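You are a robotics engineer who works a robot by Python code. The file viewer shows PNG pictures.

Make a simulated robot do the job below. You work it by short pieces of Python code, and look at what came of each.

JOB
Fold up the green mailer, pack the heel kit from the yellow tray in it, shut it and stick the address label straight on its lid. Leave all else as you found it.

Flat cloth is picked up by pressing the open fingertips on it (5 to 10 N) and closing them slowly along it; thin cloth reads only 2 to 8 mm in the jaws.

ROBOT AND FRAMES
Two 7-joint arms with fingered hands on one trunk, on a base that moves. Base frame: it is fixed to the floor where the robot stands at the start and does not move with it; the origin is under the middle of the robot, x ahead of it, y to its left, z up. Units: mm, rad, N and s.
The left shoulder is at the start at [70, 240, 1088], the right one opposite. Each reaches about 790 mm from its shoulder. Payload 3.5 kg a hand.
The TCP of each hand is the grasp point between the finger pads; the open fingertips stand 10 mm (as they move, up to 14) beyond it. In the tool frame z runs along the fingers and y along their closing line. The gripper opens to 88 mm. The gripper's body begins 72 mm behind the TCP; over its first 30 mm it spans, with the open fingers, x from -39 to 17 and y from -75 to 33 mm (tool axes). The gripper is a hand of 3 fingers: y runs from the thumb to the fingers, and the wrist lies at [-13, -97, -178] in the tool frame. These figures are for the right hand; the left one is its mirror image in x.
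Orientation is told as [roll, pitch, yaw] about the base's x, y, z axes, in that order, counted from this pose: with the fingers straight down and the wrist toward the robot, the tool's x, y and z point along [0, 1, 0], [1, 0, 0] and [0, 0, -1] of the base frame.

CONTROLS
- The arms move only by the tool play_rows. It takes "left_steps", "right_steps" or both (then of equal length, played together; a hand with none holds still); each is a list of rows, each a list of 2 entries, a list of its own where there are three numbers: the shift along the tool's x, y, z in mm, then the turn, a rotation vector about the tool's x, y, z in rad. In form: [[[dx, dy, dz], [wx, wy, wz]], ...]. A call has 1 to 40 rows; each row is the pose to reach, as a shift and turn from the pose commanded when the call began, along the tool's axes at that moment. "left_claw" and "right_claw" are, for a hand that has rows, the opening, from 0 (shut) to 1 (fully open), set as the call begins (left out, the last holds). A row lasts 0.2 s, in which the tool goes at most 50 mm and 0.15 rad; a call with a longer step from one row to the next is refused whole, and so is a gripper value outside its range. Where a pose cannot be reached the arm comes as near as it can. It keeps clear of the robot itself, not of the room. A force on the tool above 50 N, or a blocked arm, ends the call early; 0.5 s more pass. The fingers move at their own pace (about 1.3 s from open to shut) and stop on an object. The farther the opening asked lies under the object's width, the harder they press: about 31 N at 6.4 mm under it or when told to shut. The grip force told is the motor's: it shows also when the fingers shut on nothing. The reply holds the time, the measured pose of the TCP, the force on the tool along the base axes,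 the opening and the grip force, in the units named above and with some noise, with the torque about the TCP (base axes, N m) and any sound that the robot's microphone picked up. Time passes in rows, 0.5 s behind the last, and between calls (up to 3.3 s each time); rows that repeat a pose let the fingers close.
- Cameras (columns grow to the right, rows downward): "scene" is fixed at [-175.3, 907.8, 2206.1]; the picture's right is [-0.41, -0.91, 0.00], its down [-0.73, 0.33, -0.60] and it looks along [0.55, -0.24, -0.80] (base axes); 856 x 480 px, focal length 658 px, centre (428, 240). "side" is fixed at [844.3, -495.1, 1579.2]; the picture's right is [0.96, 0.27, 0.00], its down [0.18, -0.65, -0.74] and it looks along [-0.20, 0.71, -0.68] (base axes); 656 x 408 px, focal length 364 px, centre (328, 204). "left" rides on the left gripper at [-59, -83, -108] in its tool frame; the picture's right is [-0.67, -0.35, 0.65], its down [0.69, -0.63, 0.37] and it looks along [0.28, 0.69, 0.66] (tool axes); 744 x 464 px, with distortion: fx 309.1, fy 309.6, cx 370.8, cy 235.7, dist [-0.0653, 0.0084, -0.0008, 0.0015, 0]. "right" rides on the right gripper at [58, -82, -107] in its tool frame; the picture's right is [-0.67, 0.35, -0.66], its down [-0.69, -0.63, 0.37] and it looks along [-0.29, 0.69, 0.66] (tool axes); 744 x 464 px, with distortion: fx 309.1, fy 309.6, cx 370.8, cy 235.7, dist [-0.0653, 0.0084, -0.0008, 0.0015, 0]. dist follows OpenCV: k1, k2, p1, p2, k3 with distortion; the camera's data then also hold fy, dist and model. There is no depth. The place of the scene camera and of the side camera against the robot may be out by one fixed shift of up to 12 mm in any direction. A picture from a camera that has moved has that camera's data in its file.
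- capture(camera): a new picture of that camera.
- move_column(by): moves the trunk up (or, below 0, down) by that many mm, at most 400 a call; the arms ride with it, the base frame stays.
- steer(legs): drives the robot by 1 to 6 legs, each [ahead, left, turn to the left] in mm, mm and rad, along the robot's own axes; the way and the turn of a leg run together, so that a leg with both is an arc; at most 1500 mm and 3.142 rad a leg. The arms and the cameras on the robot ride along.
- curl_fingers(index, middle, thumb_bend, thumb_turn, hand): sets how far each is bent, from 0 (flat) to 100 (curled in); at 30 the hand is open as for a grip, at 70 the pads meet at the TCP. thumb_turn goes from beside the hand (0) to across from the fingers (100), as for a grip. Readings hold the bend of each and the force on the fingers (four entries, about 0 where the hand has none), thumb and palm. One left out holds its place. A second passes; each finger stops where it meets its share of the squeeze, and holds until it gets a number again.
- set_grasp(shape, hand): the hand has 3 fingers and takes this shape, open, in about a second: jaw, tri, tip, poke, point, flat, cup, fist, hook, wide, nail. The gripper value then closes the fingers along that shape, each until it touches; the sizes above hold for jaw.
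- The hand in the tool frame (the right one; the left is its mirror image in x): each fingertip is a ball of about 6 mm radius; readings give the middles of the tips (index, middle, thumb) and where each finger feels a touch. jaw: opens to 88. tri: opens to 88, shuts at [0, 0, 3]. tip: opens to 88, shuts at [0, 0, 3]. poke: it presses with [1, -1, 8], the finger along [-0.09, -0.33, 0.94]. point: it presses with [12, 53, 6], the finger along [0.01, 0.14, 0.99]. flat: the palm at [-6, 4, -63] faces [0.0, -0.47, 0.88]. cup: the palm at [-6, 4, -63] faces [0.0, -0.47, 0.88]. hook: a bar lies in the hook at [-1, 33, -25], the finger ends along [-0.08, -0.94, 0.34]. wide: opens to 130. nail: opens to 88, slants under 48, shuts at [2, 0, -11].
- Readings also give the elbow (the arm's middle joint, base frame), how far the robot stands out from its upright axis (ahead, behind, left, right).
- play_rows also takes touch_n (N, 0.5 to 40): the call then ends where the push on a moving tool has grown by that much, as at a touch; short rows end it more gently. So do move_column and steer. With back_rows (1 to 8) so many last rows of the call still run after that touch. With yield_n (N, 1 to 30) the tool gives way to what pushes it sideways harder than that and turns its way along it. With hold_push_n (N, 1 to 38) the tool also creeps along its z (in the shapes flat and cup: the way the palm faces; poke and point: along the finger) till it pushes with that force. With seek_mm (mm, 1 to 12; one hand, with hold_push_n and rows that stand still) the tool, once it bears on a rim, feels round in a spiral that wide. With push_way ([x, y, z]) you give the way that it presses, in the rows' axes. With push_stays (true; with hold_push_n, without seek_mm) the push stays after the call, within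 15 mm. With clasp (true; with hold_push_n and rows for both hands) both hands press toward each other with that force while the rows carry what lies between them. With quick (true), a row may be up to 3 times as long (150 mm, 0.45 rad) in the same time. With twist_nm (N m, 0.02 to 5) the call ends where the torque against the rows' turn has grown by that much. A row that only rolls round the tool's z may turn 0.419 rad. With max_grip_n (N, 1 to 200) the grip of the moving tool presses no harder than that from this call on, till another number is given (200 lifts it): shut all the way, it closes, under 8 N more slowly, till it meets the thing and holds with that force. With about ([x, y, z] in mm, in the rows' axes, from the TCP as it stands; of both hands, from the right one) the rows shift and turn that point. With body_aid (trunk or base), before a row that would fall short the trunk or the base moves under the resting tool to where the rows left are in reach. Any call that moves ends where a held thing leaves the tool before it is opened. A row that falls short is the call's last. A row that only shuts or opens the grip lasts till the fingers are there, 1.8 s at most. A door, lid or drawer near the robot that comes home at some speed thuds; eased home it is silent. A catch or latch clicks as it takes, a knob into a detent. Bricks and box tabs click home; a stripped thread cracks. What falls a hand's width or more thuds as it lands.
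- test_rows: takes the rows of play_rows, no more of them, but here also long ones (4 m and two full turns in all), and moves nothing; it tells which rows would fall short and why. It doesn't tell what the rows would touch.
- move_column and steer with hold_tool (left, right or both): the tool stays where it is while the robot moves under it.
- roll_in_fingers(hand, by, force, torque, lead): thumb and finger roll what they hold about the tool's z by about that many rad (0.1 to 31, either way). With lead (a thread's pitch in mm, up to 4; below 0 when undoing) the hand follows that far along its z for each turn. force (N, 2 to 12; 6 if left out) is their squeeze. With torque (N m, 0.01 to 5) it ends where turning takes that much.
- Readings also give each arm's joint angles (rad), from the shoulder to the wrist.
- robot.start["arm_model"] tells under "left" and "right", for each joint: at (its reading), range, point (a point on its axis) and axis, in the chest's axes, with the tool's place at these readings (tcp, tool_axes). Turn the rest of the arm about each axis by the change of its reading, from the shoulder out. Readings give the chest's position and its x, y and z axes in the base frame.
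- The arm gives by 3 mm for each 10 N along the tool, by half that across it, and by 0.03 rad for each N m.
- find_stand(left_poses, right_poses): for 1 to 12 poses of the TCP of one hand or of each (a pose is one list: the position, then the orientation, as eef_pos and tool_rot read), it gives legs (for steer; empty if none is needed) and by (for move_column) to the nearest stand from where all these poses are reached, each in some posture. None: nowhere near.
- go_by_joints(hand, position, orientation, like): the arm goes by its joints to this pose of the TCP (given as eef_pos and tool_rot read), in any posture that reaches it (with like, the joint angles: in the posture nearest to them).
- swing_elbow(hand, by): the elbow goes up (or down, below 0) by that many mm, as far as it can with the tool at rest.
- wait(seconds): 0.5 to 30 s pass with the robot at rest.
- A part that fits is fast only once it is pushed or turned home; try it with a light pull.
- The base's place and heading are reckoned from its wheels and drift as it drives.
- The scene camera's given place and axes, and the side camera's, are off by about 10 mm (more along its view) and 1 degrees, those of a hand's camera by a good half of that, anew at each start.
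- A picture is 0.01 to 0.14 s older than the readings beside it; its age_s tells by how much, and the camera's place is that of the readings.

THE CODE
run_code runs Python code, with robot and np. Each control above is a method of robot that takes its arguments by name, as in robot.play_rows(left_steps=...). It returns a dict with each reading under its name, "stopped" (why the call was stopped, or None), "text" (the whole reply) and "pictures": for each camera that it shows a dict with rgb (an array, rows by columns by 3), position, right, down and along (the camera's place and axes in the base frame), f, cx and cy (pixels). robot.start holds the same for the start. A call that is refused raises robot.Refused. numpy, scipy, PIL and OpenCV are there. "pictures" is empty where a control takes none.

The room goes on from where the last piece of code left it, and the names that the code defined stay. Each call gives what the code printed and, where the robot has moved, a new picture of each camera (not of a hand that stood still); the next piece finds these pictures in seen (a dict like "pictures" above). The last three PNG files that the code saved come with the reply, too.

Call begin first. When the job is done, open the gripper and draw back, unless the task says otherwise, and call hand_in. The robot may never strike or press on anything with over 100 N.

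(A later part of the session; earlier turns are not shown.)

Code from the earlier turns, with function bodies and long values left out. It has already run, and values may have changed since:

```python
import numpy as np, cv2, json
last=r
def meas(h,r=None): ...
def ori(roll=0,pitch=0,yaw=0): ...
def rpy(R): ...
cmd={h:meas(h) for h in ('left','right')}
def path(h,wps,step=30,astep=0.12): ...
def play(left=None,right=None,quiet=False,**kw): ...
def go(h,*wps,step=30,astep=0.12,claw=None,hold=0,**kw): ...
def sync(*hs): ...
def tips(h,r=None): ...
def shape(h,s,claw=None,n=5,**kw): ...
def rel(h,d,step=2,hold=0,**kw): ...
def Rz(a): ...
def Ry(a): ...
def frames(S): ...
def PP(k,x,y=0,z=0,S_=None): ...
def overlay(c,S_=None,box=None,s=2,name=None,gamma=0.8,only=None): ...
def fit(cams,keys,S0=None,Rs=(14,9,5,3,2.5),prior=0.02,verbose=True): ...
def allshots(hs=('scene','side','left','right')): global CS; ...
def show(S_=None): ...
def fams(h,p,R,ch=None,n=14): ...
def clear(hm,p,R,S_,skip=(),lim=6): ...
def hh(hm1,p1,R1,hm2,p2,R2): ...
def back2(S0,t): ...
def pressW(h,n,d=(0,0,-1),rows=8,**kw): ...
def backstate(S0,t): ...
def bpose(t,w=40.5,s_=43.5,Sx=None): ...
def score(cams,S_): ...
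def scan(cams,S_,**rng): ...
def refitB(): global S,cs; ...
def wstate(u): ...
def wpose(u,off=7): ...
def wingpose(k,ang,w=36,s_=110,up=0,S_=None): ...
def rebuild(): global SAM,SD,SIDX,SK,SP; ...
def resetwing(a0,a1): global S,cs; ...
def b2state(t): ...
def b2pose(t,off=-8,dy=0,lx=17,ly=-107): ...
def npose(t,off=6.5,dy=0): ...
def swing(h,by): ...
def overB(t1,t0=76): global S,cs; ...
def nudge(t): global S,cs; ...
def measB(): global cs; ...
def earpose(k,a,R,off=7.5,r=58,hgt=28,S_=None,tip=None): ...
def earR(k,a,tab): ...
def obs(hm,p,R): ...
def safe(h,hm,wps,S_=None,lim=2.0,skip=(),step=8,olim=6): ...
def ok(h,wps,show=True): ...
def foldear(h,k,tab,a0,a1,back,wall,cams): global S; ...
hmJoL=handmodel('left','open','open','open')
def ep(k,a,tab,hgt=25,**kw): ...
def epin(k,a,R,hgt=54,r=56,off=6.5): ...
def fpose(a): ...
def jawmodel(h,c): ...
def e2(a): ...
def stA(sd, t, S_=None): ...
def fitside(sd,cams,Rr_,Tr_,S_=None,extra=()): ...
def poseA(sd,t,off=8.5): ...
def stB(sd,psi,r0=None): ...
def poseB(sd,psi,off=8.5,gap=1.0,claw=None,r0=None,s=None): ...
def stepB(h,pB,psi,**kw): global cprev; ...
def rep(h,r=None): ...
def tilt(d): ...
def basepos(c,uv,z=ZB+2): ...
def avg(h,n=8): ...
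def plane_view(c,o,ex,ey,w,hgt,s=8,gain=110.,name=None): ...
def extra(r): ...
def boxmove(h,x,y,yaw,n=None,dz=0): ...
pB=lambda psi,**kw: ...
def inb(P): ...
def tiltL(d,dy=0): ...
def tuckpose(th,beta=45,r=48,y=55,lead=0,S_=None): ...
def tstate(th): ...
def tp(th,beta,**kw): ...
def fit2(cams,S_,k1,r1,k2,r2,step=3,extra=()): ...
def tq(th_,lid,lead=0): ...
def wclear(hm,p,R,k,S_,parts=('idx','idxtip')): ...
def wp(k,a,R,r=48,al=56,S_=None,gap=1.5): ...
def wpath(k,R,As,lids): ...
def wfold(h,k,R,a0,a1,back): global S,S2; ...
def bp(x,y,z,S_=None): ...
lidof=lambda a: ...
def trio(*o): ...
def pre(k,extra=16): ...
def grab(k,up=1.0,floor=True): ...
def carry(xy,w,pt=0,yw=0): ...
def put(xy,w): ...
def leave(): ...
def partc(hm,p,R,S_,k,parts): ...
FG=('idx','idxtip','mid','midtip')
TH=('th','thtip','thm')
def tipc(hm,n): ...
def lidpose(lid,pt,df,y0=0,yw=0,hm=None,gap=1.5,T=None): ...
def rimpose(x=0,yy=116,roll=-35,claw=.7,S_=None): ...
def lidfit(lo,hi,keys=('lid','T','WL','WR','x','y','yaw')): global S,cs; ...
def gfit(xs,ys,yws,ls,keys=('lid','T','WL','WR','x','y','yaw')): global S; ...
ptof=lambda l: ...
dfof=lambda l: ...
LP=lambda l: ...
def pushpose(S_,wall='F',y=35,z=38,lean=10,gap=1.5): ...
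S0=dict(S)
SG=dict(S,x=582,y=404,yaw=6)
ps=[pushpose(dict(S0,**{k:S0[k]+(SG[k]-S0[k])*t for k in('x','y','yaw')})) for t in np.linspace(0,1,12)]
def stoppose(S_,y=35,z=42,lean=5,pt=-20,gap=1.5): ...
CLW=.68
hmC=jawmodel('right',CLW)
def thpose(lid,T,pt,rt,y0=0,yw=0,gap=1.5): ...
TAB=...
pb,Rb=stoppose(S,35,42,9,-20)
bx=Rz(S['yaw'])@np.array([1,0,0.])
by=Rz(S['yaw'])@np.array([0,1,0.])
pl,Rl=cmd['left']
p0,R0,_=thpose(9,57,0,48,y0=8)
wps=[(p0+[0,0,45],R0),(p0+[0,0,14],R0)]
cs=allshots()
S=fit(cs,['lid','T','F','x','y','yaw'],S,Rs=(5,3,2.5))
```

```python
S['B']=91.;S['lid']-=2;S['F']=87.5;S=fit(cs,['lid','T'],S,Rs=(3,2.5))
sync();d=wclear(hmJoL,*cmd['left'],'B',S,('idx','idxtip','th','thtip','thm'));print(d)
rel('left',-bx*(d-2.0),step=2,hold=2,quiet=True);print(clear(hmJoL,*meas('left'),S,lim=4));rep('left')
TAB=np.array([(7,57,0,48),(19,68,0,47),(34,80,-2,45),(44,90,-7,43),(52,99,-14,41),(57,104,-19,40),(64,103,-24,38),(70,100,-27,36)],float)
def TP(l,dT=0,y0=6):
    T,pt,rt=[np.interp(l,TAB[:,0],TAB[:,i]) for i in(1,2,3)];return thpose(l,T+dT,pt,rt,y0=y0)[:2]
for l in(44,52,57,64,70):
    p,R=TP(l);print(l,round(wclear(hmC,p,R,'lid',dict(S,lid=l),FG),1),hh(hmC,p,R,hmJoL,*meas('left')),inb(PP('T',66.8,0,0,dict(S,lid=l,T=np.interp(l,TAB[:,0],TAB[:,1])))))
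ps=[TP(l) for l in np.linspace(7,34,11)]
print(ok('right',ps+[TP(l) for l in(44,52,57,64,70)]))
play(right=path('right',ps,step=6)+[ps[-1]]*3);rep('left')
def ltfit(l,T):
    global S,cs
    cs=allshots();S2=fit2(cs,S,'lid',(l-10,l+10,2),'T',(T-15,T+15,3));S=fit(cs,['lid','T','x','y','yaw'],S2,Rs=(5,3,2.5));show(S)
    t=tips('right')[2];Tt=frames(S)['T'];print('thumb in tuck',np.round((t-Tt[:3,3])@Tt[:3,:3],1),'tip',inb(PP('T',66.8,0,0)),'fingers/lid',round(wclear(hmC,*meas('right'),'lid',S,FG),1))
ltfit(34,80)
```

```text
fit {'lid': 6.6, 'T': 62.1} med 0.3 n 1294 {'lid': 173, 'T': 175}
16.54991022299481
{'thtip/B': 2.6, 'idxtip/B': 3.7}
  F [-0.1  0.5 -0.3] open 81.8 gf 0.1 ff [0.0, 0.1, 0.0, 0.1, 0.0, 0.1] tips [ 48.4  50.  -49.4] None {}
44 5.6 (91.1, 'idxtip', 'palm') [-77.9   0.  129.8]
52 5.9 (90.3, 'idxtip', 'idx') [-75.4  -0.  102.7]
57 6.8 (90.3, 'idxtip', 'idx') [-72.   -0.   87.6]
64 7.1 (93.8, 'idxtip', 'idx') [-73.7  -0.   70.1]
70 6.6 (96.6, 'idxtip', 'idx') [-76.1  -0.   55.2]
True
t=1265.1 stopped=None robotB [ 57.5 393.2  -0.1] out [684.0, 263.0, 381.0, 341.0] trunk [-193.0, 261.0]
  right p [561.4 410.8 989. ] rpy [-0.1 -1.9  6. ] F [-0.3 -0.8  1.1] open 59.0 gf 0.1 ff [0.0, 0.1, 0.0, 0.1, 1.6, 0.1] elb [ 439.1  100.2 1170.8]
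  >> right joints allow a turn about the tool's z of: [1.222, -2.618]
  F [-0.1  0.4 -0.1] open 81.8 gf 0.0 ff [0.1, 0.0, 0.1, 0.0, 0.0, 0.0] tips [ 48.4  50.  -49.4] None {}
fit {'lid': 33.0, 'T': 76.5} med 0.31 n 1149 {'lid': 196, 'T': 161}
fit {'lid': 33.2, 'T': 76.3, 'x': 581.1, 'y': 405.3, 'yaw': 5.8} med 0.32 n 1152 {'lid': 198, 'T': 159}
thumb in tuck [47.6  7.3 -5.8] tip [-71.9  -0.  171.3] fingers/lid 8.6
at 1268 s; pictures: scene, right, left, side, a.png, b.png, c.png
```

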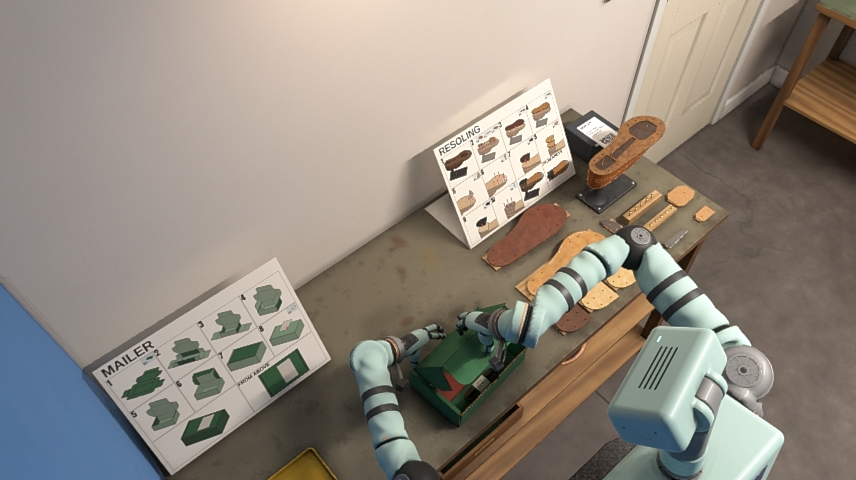

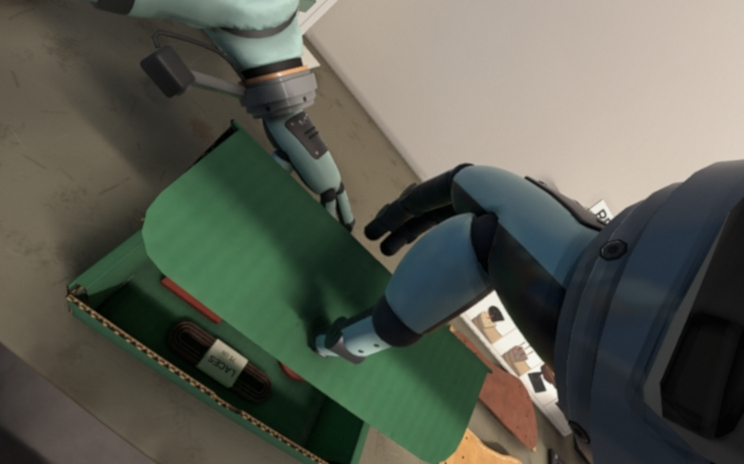

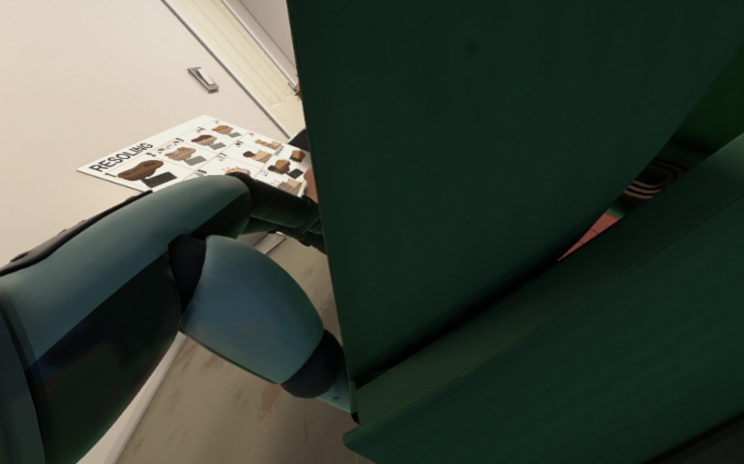

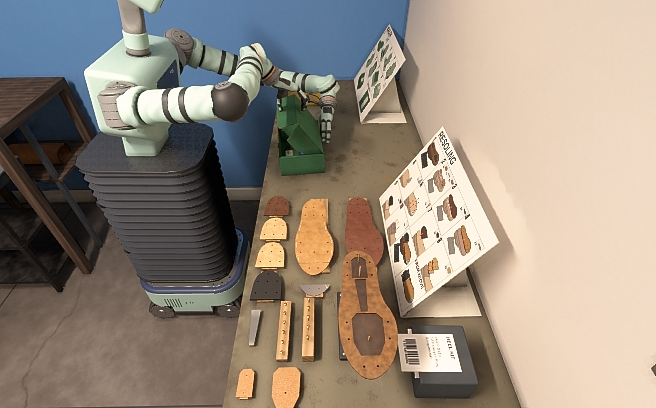

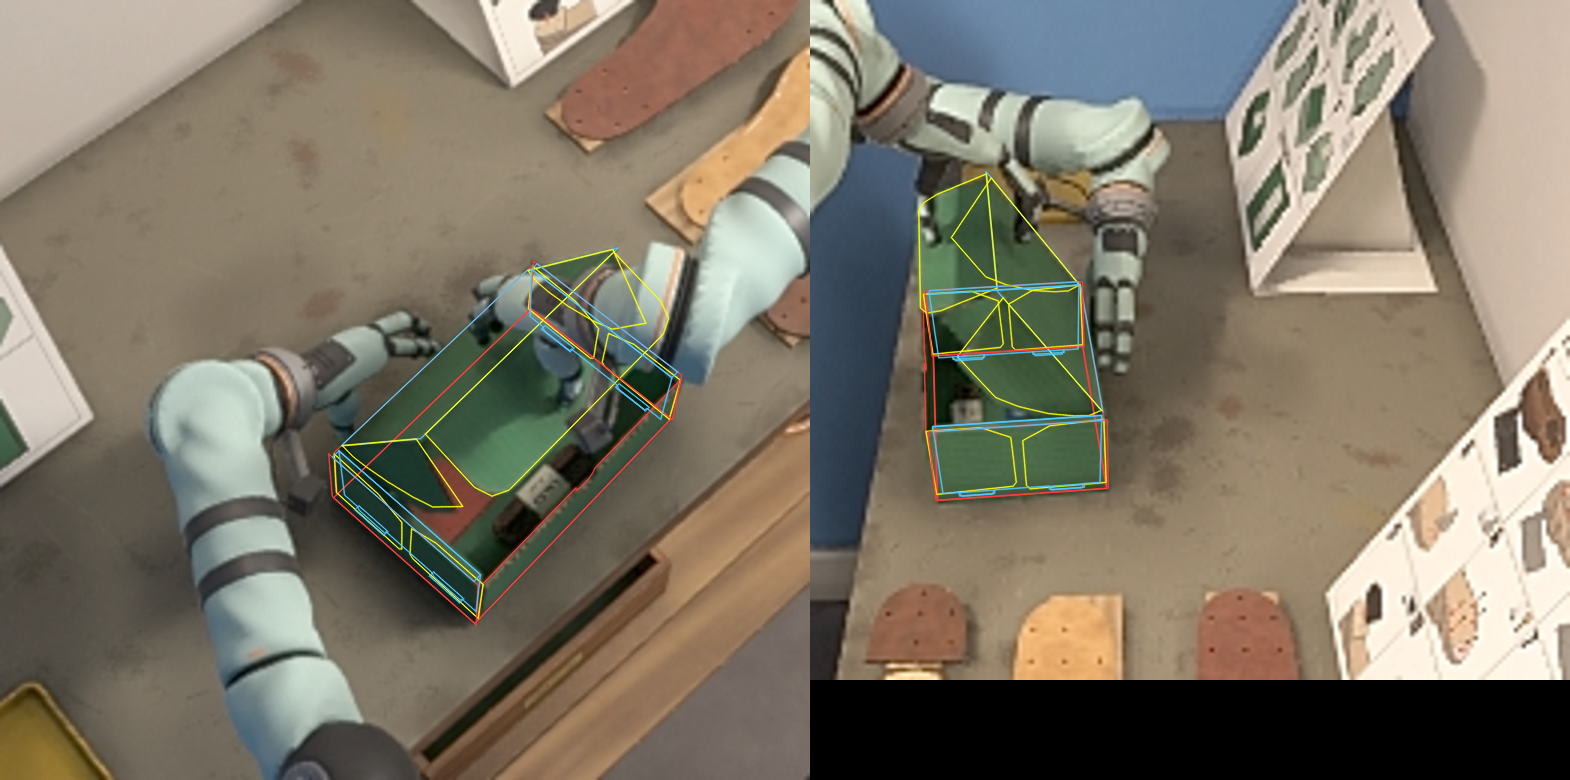

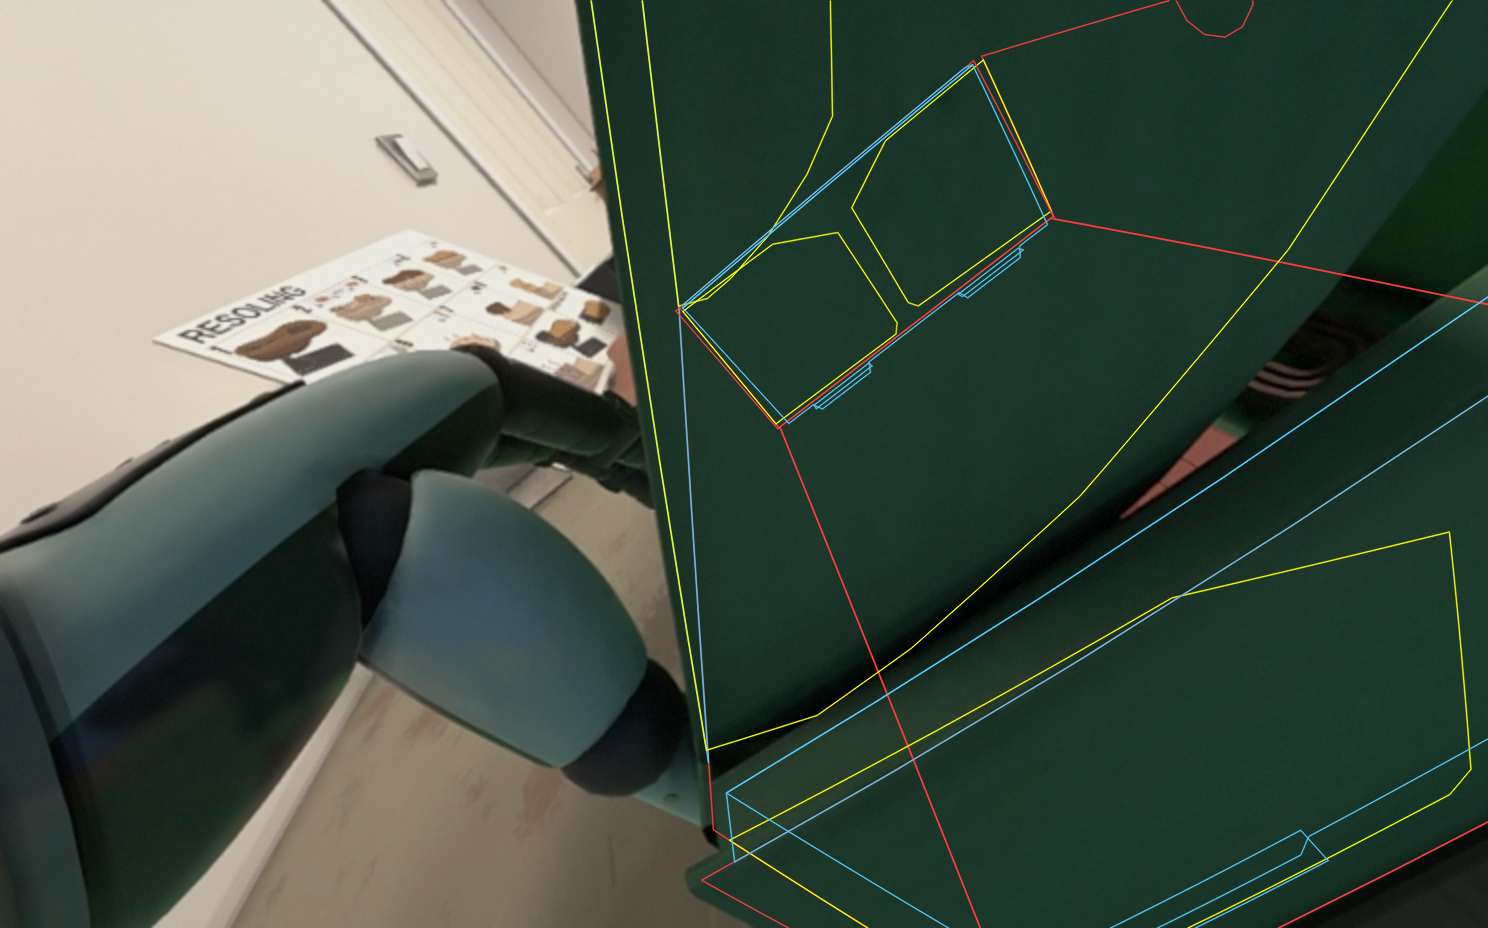

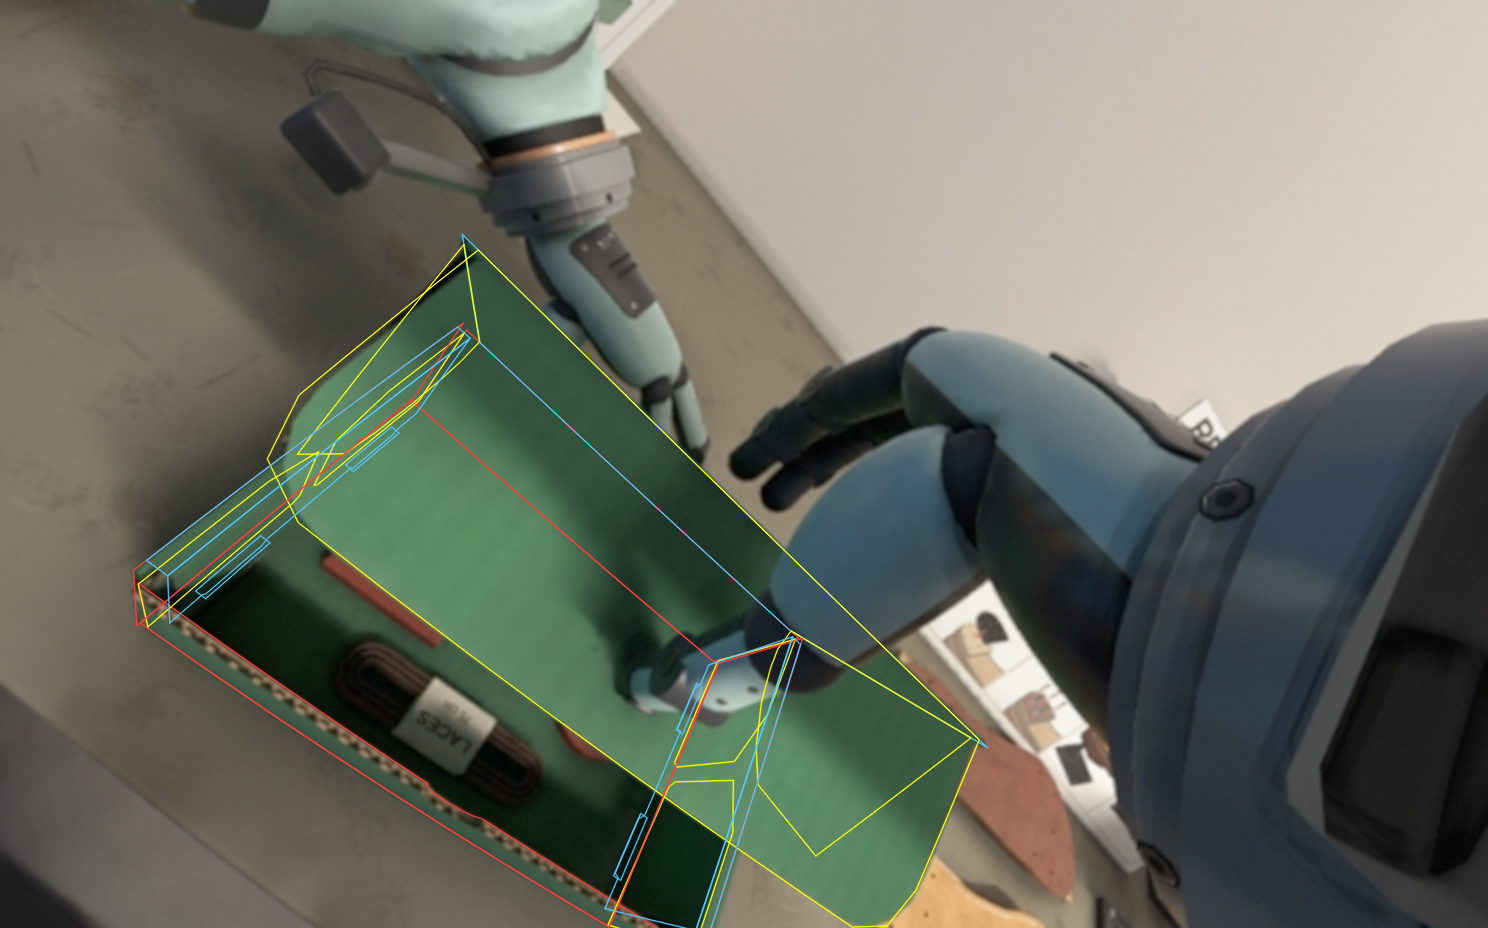

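```python
ps=[TP(l) for l in np.linspace(36,52,9)]
play(right=path('right',ps,step=5)+[ps[-1]]*3);rep('left')
ltfit(52,97)
```

```text
t=1273.3 stopped=None robotB [ 57.6 393.2  -0.1] out [684.0, 263.0, 380.0, 353.0] trunk [-193.0, 261.0]
  right p [544.2 408.8 945.4] rpy [  0.  -13.6   5.6] F [-1.3 -0.5  2.3] open 60.0 gf 0.1 ff [0.1, 0.0, 0.1, 0.0, 2.5, 0.0] elb [ 439.    99.  1138.7]
  >> right joints allow a turn about the tool's z of: [0.349, -5.585]
  F [0.5 0.8 0.2] open 81.8 gf 0.0 ff [0.1, 0.1, 0.1, 0.0, 0.3, 0.1] tips [ 48.4  50.  -49.4] None {}
fit {'lid': 49.4, 'T': 92.7} med 0.57 n 1068 {'lid': 212, 'T': 176}
fit {'lid': 50.4, 'T': 88.2, 'x': 585.3, 'y': 405.3, 'yaw': 6.4} med 0.37 n 1189 {'lid': 260, 'T': 180}
thumb in tuck [47.2  6.2 -5.8] tip [-84.8   0.  114. ] fingers/lid 2.5
at 1275 s; pictures: scene, right, side, a.png, b.png, c.png
```

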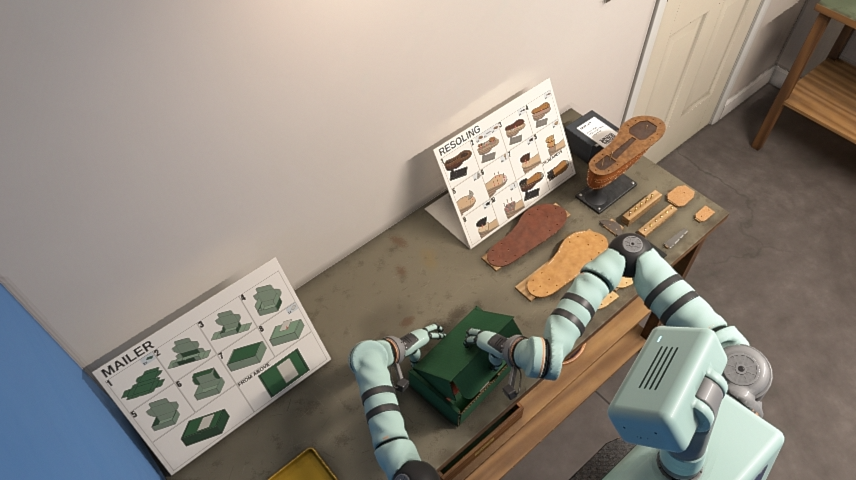

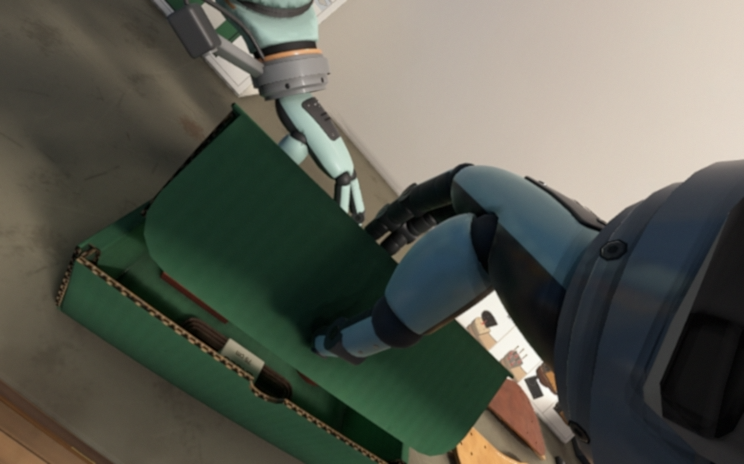

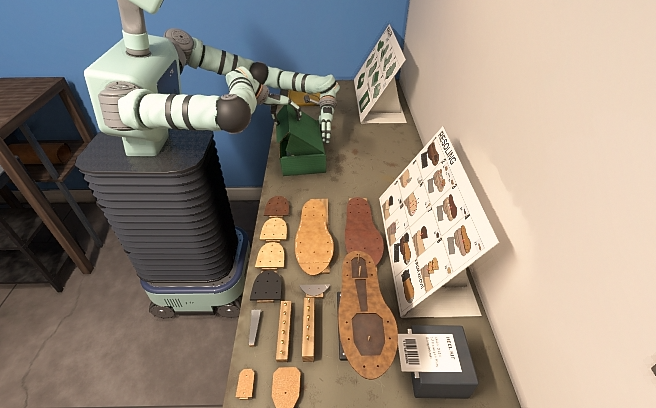

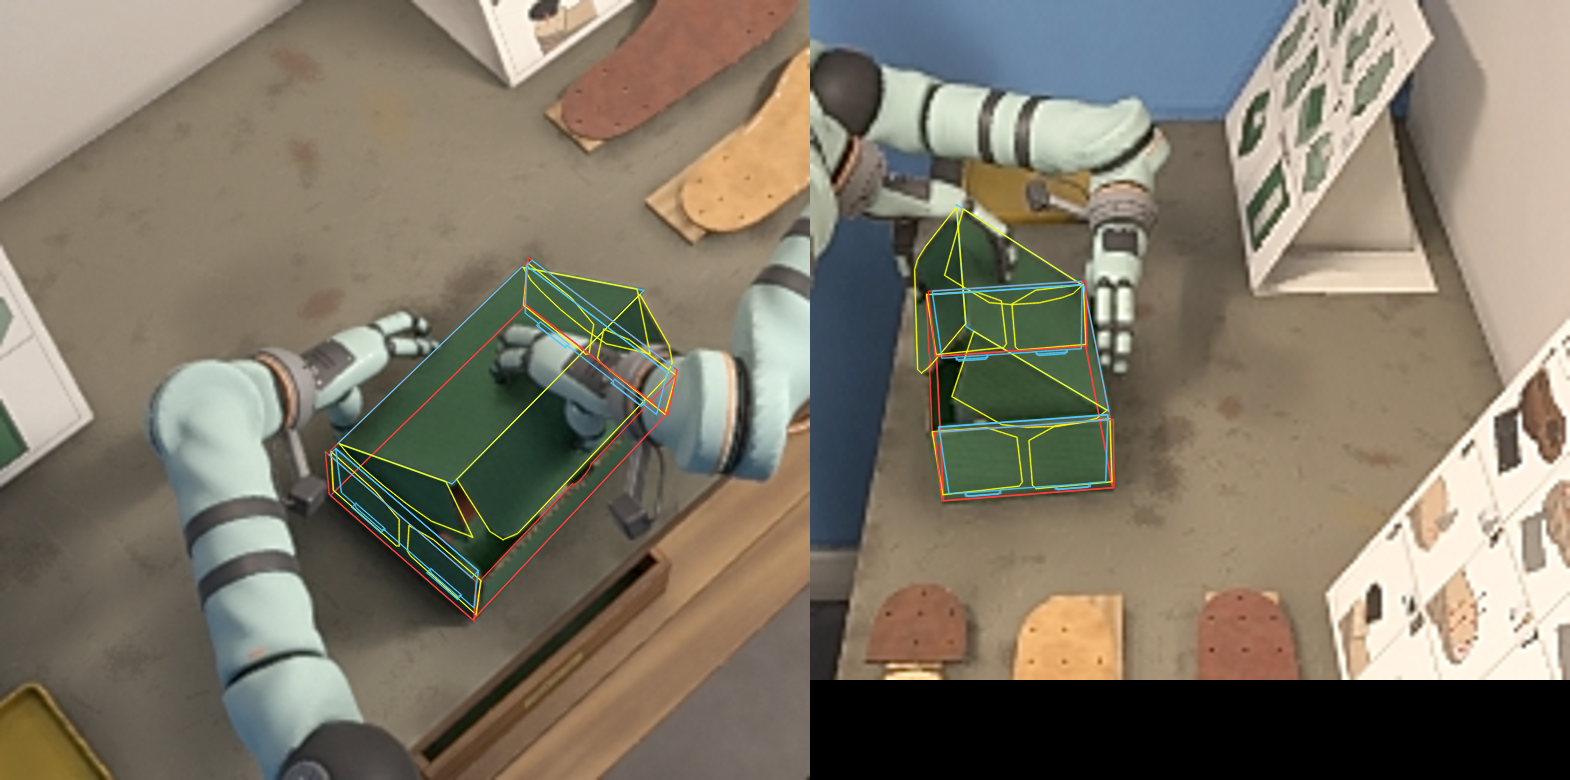

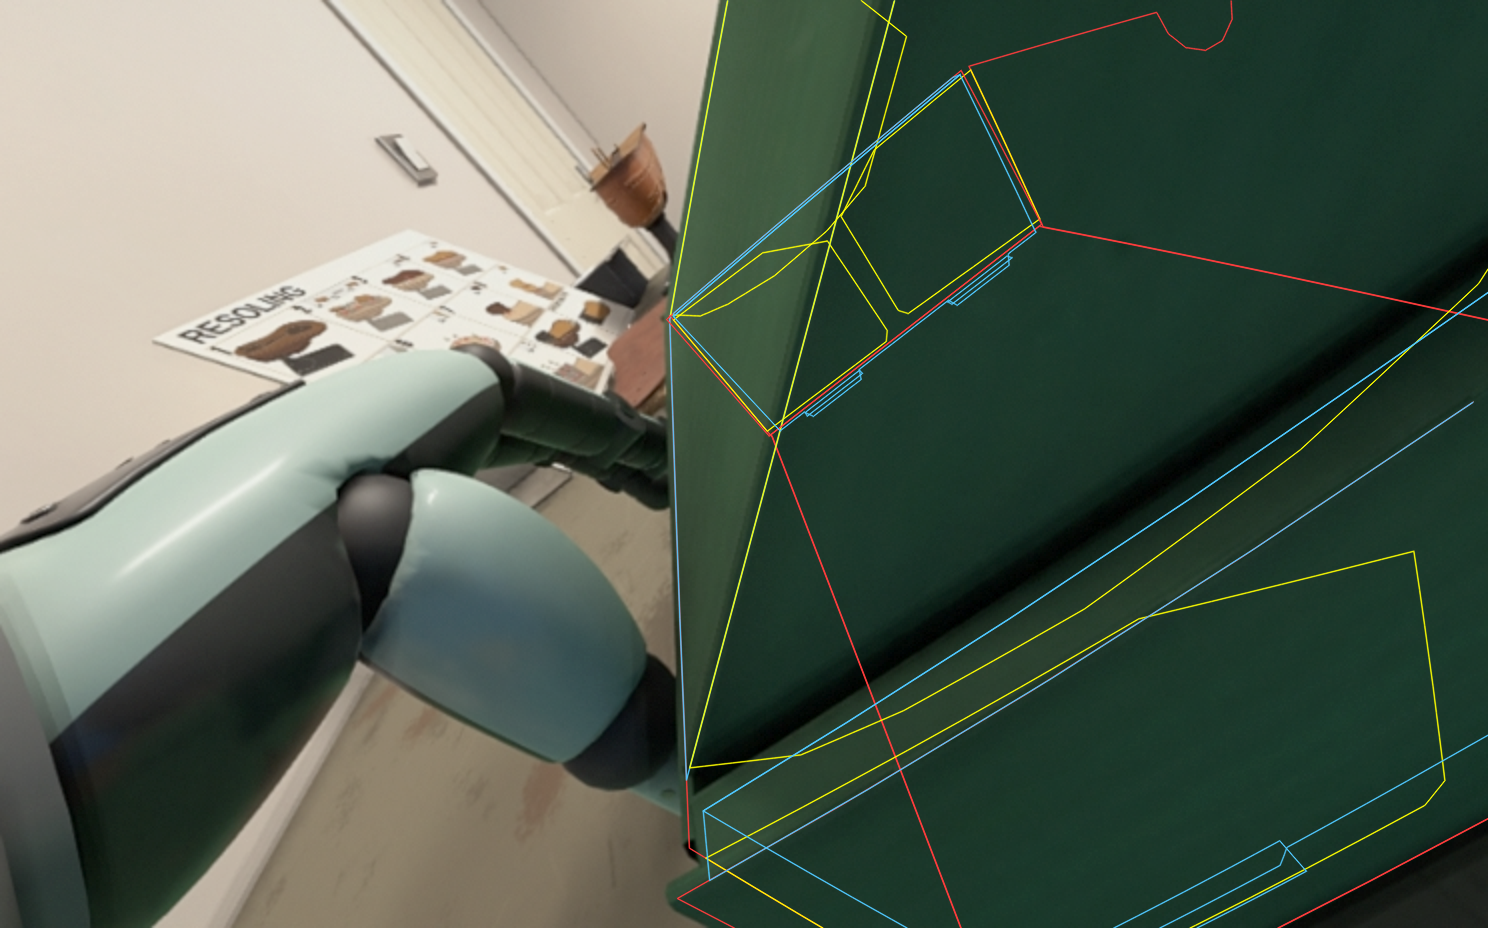

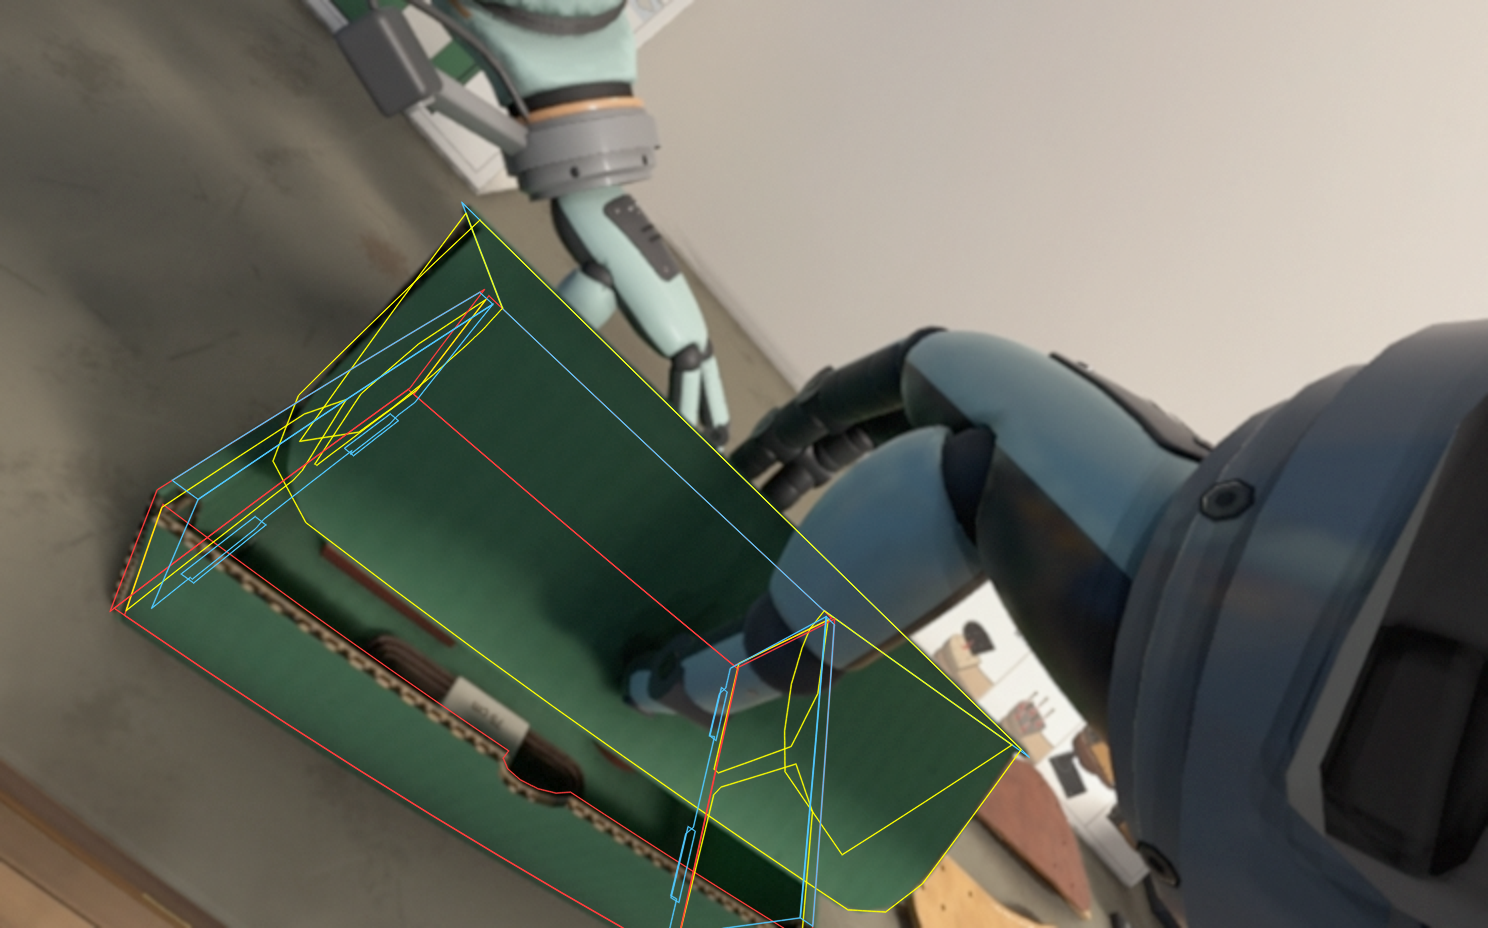

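```python
def TQ(l,T,rt=46.5,fg=3.0,off=5.6,y0=5):
    S_=dict(S,lid=l,T=T);tp_=tipc(hmC,'thtip')+[0,-.5,0];c=PP('T',rt,y0,-off,S_)
    for pt in np.arange(-45,10,.25):
        R=ori(0,pt,S['yaw']);p=c-R@tp_
        if wclear(hmC,p,R,'lid',S_,FG)<=fg: break
    return p,R
sync('right');print(TQ(50.4,88.2)[0],rpy(TQ(50.4,88.2)[1]),cmd['right'][0])
ps=[TQ(l,T) for l,T in zip(np.linspace(51,56.5,7),np.linspace(90,103,7))];print(rpy(ps[-1][1]),ok('right',ps+[TQ(64,103,45),TQ(68,101,44)]))
play(right=path('right',ps,step=3,astep=.04)+[ps[-1]]*3);rep('left')
ltfit(56,102)
```

```text
[544.3 405.7 946. ] [  0.  -13.7   6.4] [544.2 408.8 945.4]
[  0.  -20.2   6.4] True
t=1277.4 stopped=None robotB [ 57.5 393.2  -0.1] out [684.0, 263.0, 381.0, 357.0] trunk [-193.0, 261.0]
  right p [545.8 406.1 924.8] rpy [ -0.1 -20.1   6.4] F [-3.2  0.8  1.7] open 59.4 gf 0.1 ff [0.0, 0.0, 0.1, 0.1, 3.3, 0.0] elb [ 443.    96.  1118.9]
  >> right joints allow a turn about the tool's z of: [0.349, -1.396]
  F [ 3.4  0.3 -0.1] open 83.0 gf 0.1 ff [2.2, 0.1, 0.0, 0.0, 0.6, 0.1] tips [ 49.9  50.  -49.4] None {}
fit {'lid': 56.8, 'T': 119.2} med 0.4 n 1177 {'lid': 240, 'T': 138}
fit {'lid': 57.1, 'T': 119.1, 'x': 586.8, 'y': 404.4, 'yaw': 7.1} med 0.35 n 1228 {'lid': 255, 'T': 138}
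thumb in tuck [ 43.9   4.9 -21.5] tip [-54.7  -0.   84.2] fingers/lid 0.5
at 1277 s; pictures: scene, right, side, a.png, b.png, c.png
```

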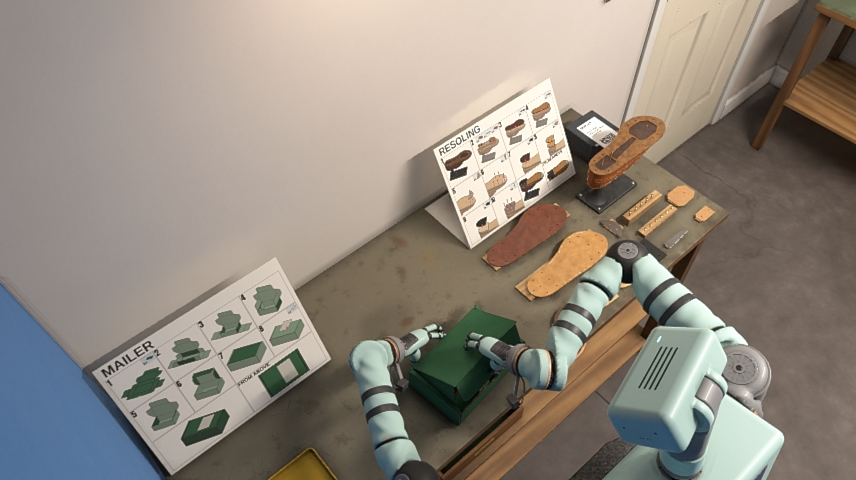

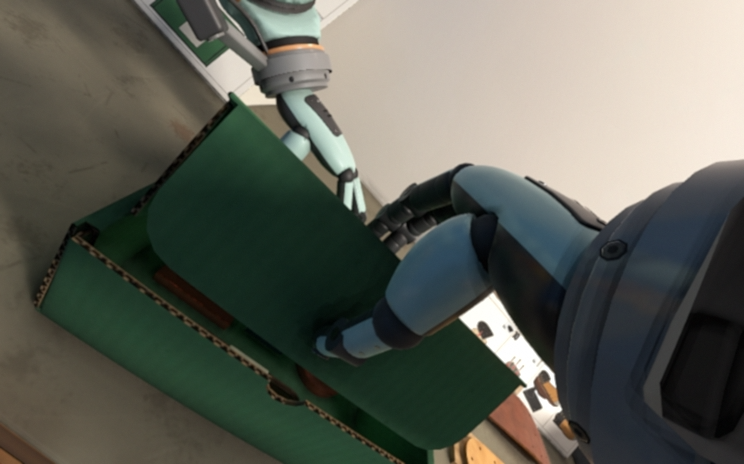

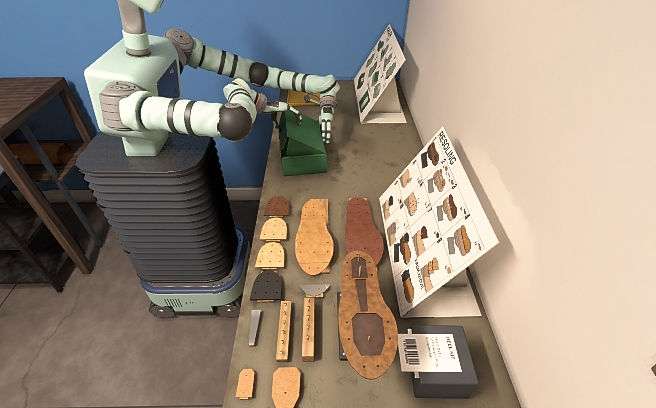

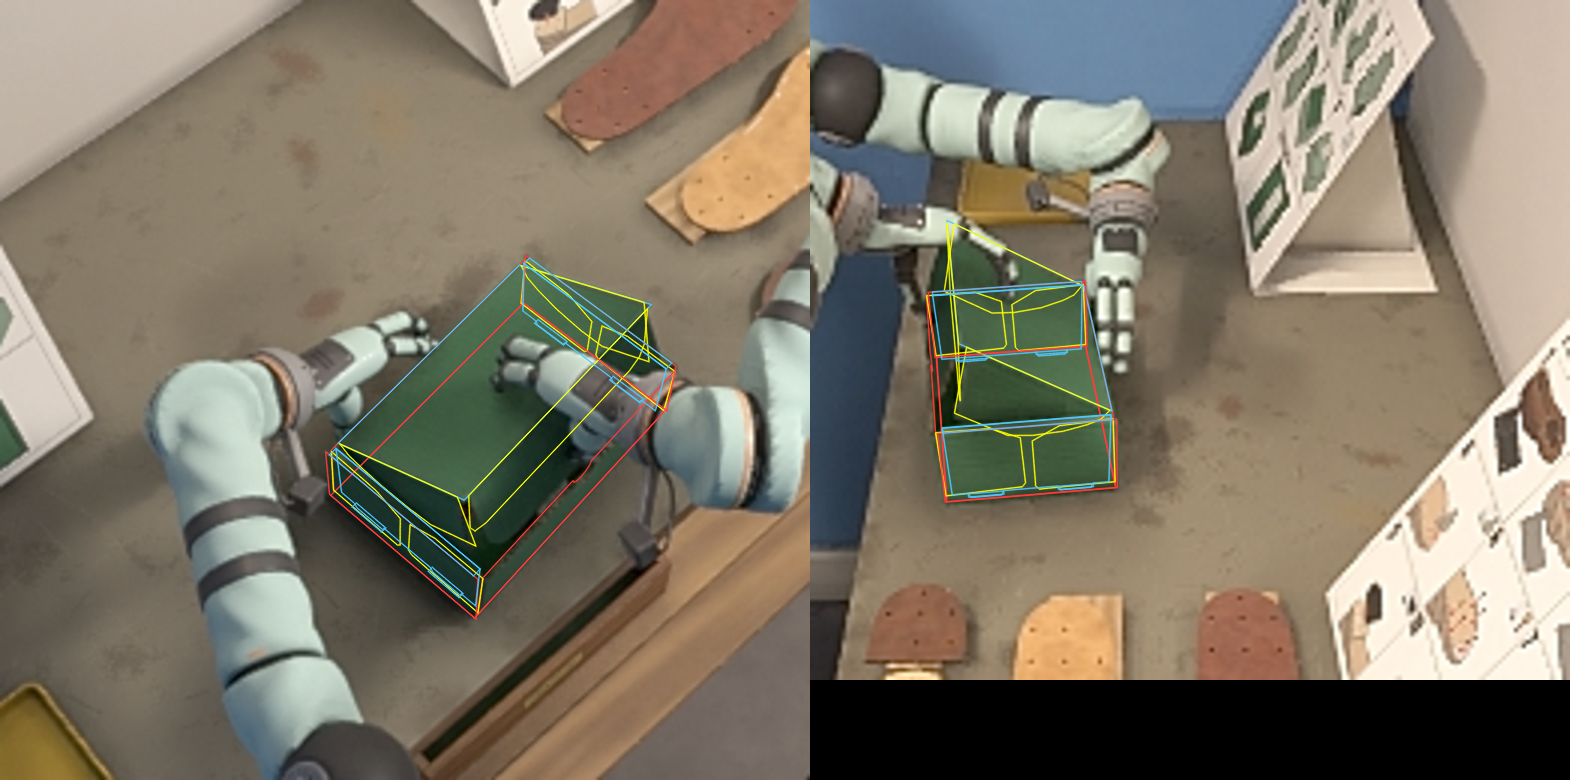

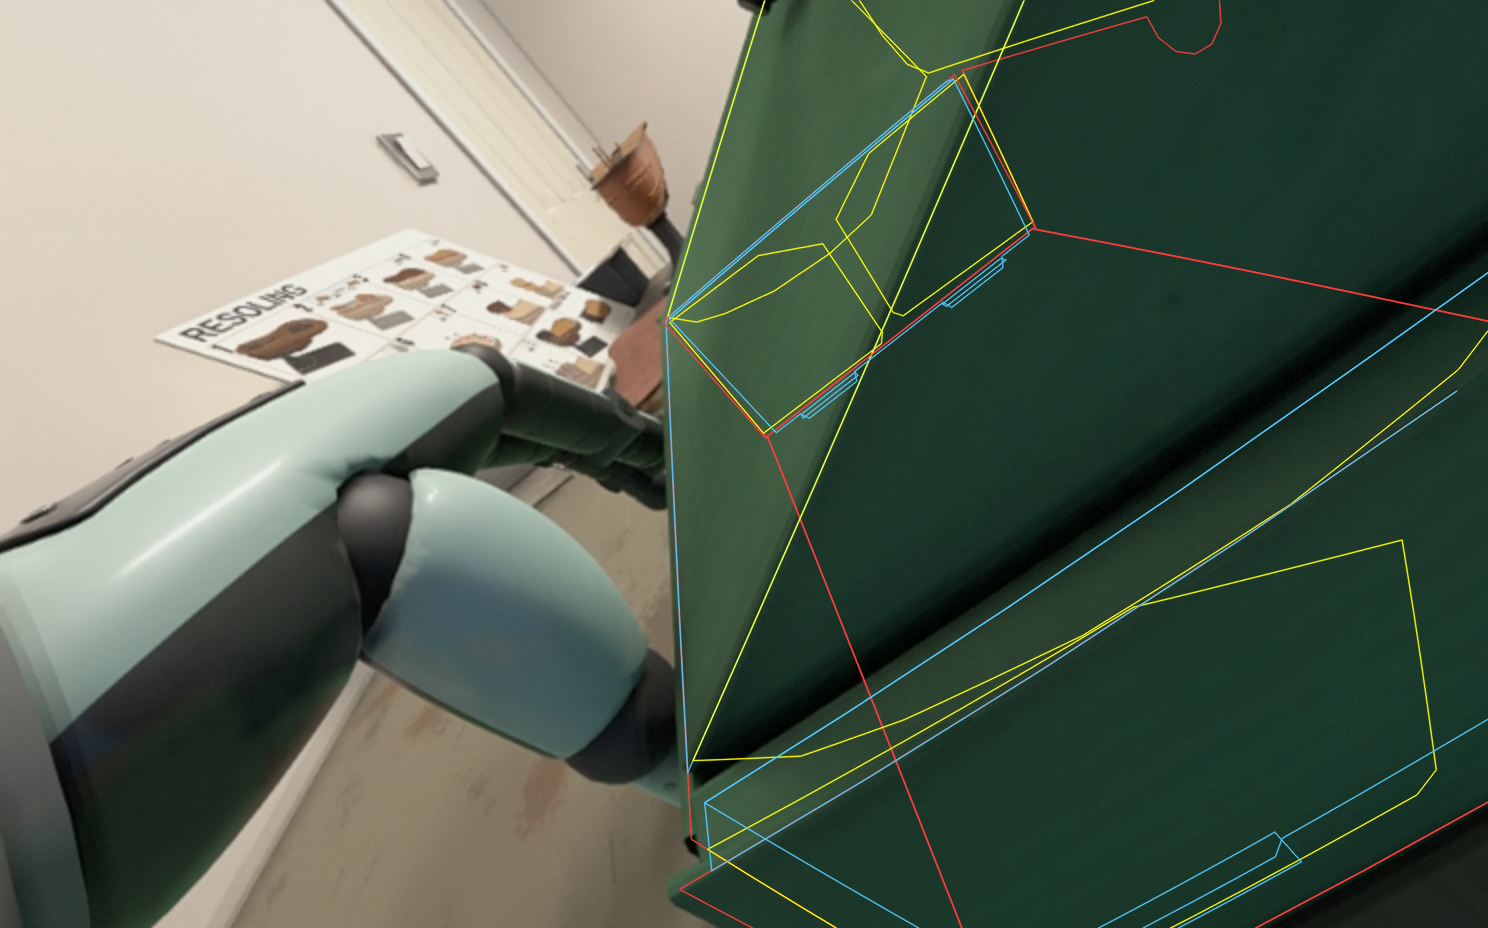

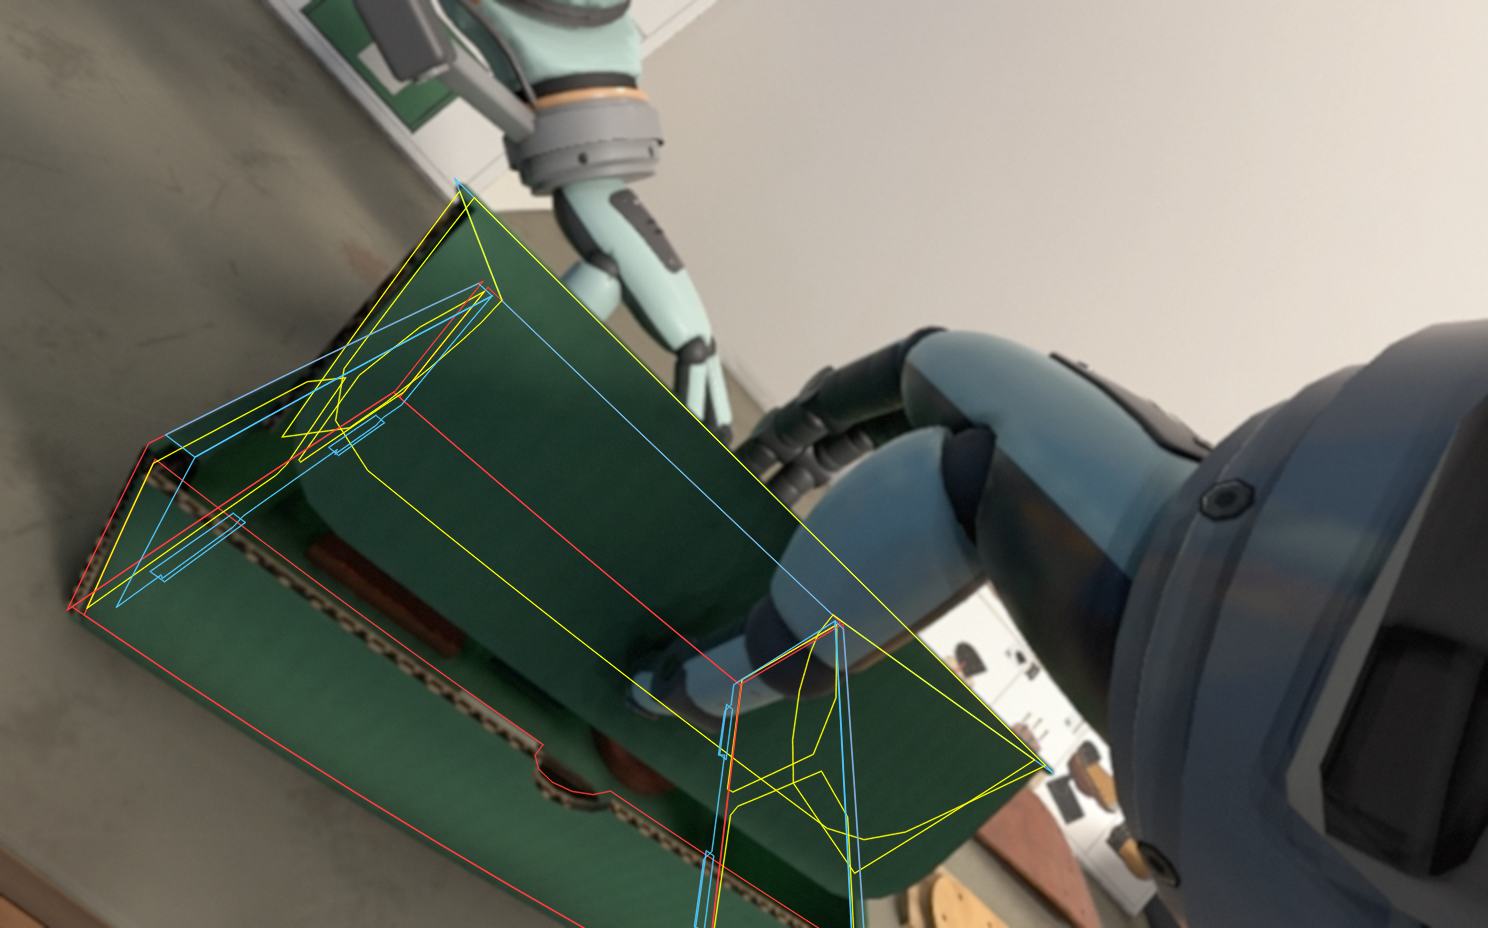

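```python
S=fit(cs,['T'],dict(S,T=99),Rs=(4,3,2.5));S=fit([CS['right']],['F','T'],dict(S,F=85.5),Rs=(3,2.5))
t=tips('right')[2];Tt=frames(S)['T'];print('thumb in tuck',np.round((t-Tt[:3,3])@Tt[:3,:3],1),'tip',inb(PP('T',66.8,0,0)),'F top',inb(PP('F',72.5,30,0)),'hinge',inb(PP('lid',0,0,0)))
for l in(60,62,64,66): print(l,inb(PP('T',66.8,0,0,dict(S,lid=l))))
overlay(CS['right'],S,(0,60,560,464),3,'a.png',only=['T','F','lid']);overlay(CS['side'],S,(255,90,345,190),10,'b.png',only=['T','F','lid','R'])
```

```text
fit {'T': 99.3} med 0.37 n 1168 {'T': 177}
fit {'F': 86.8, 'T': 98.6} med 0.5 n 198 {'F': 56, 'T': 64}
thumb in tuck [48.7  4.9 -4.8] tip [-77.9   0.   89.6] F top [-78.3 -30.   72.4] hinge [72.9  0.  73.5]
60 [-78.5   0.   81.9]
62 [-78.7   0.   76.6]
64 [-78.7   0.   71.3]
66 [-78.5   0.   66. ]
at 1277 s; pictures: a.png, b.png
```

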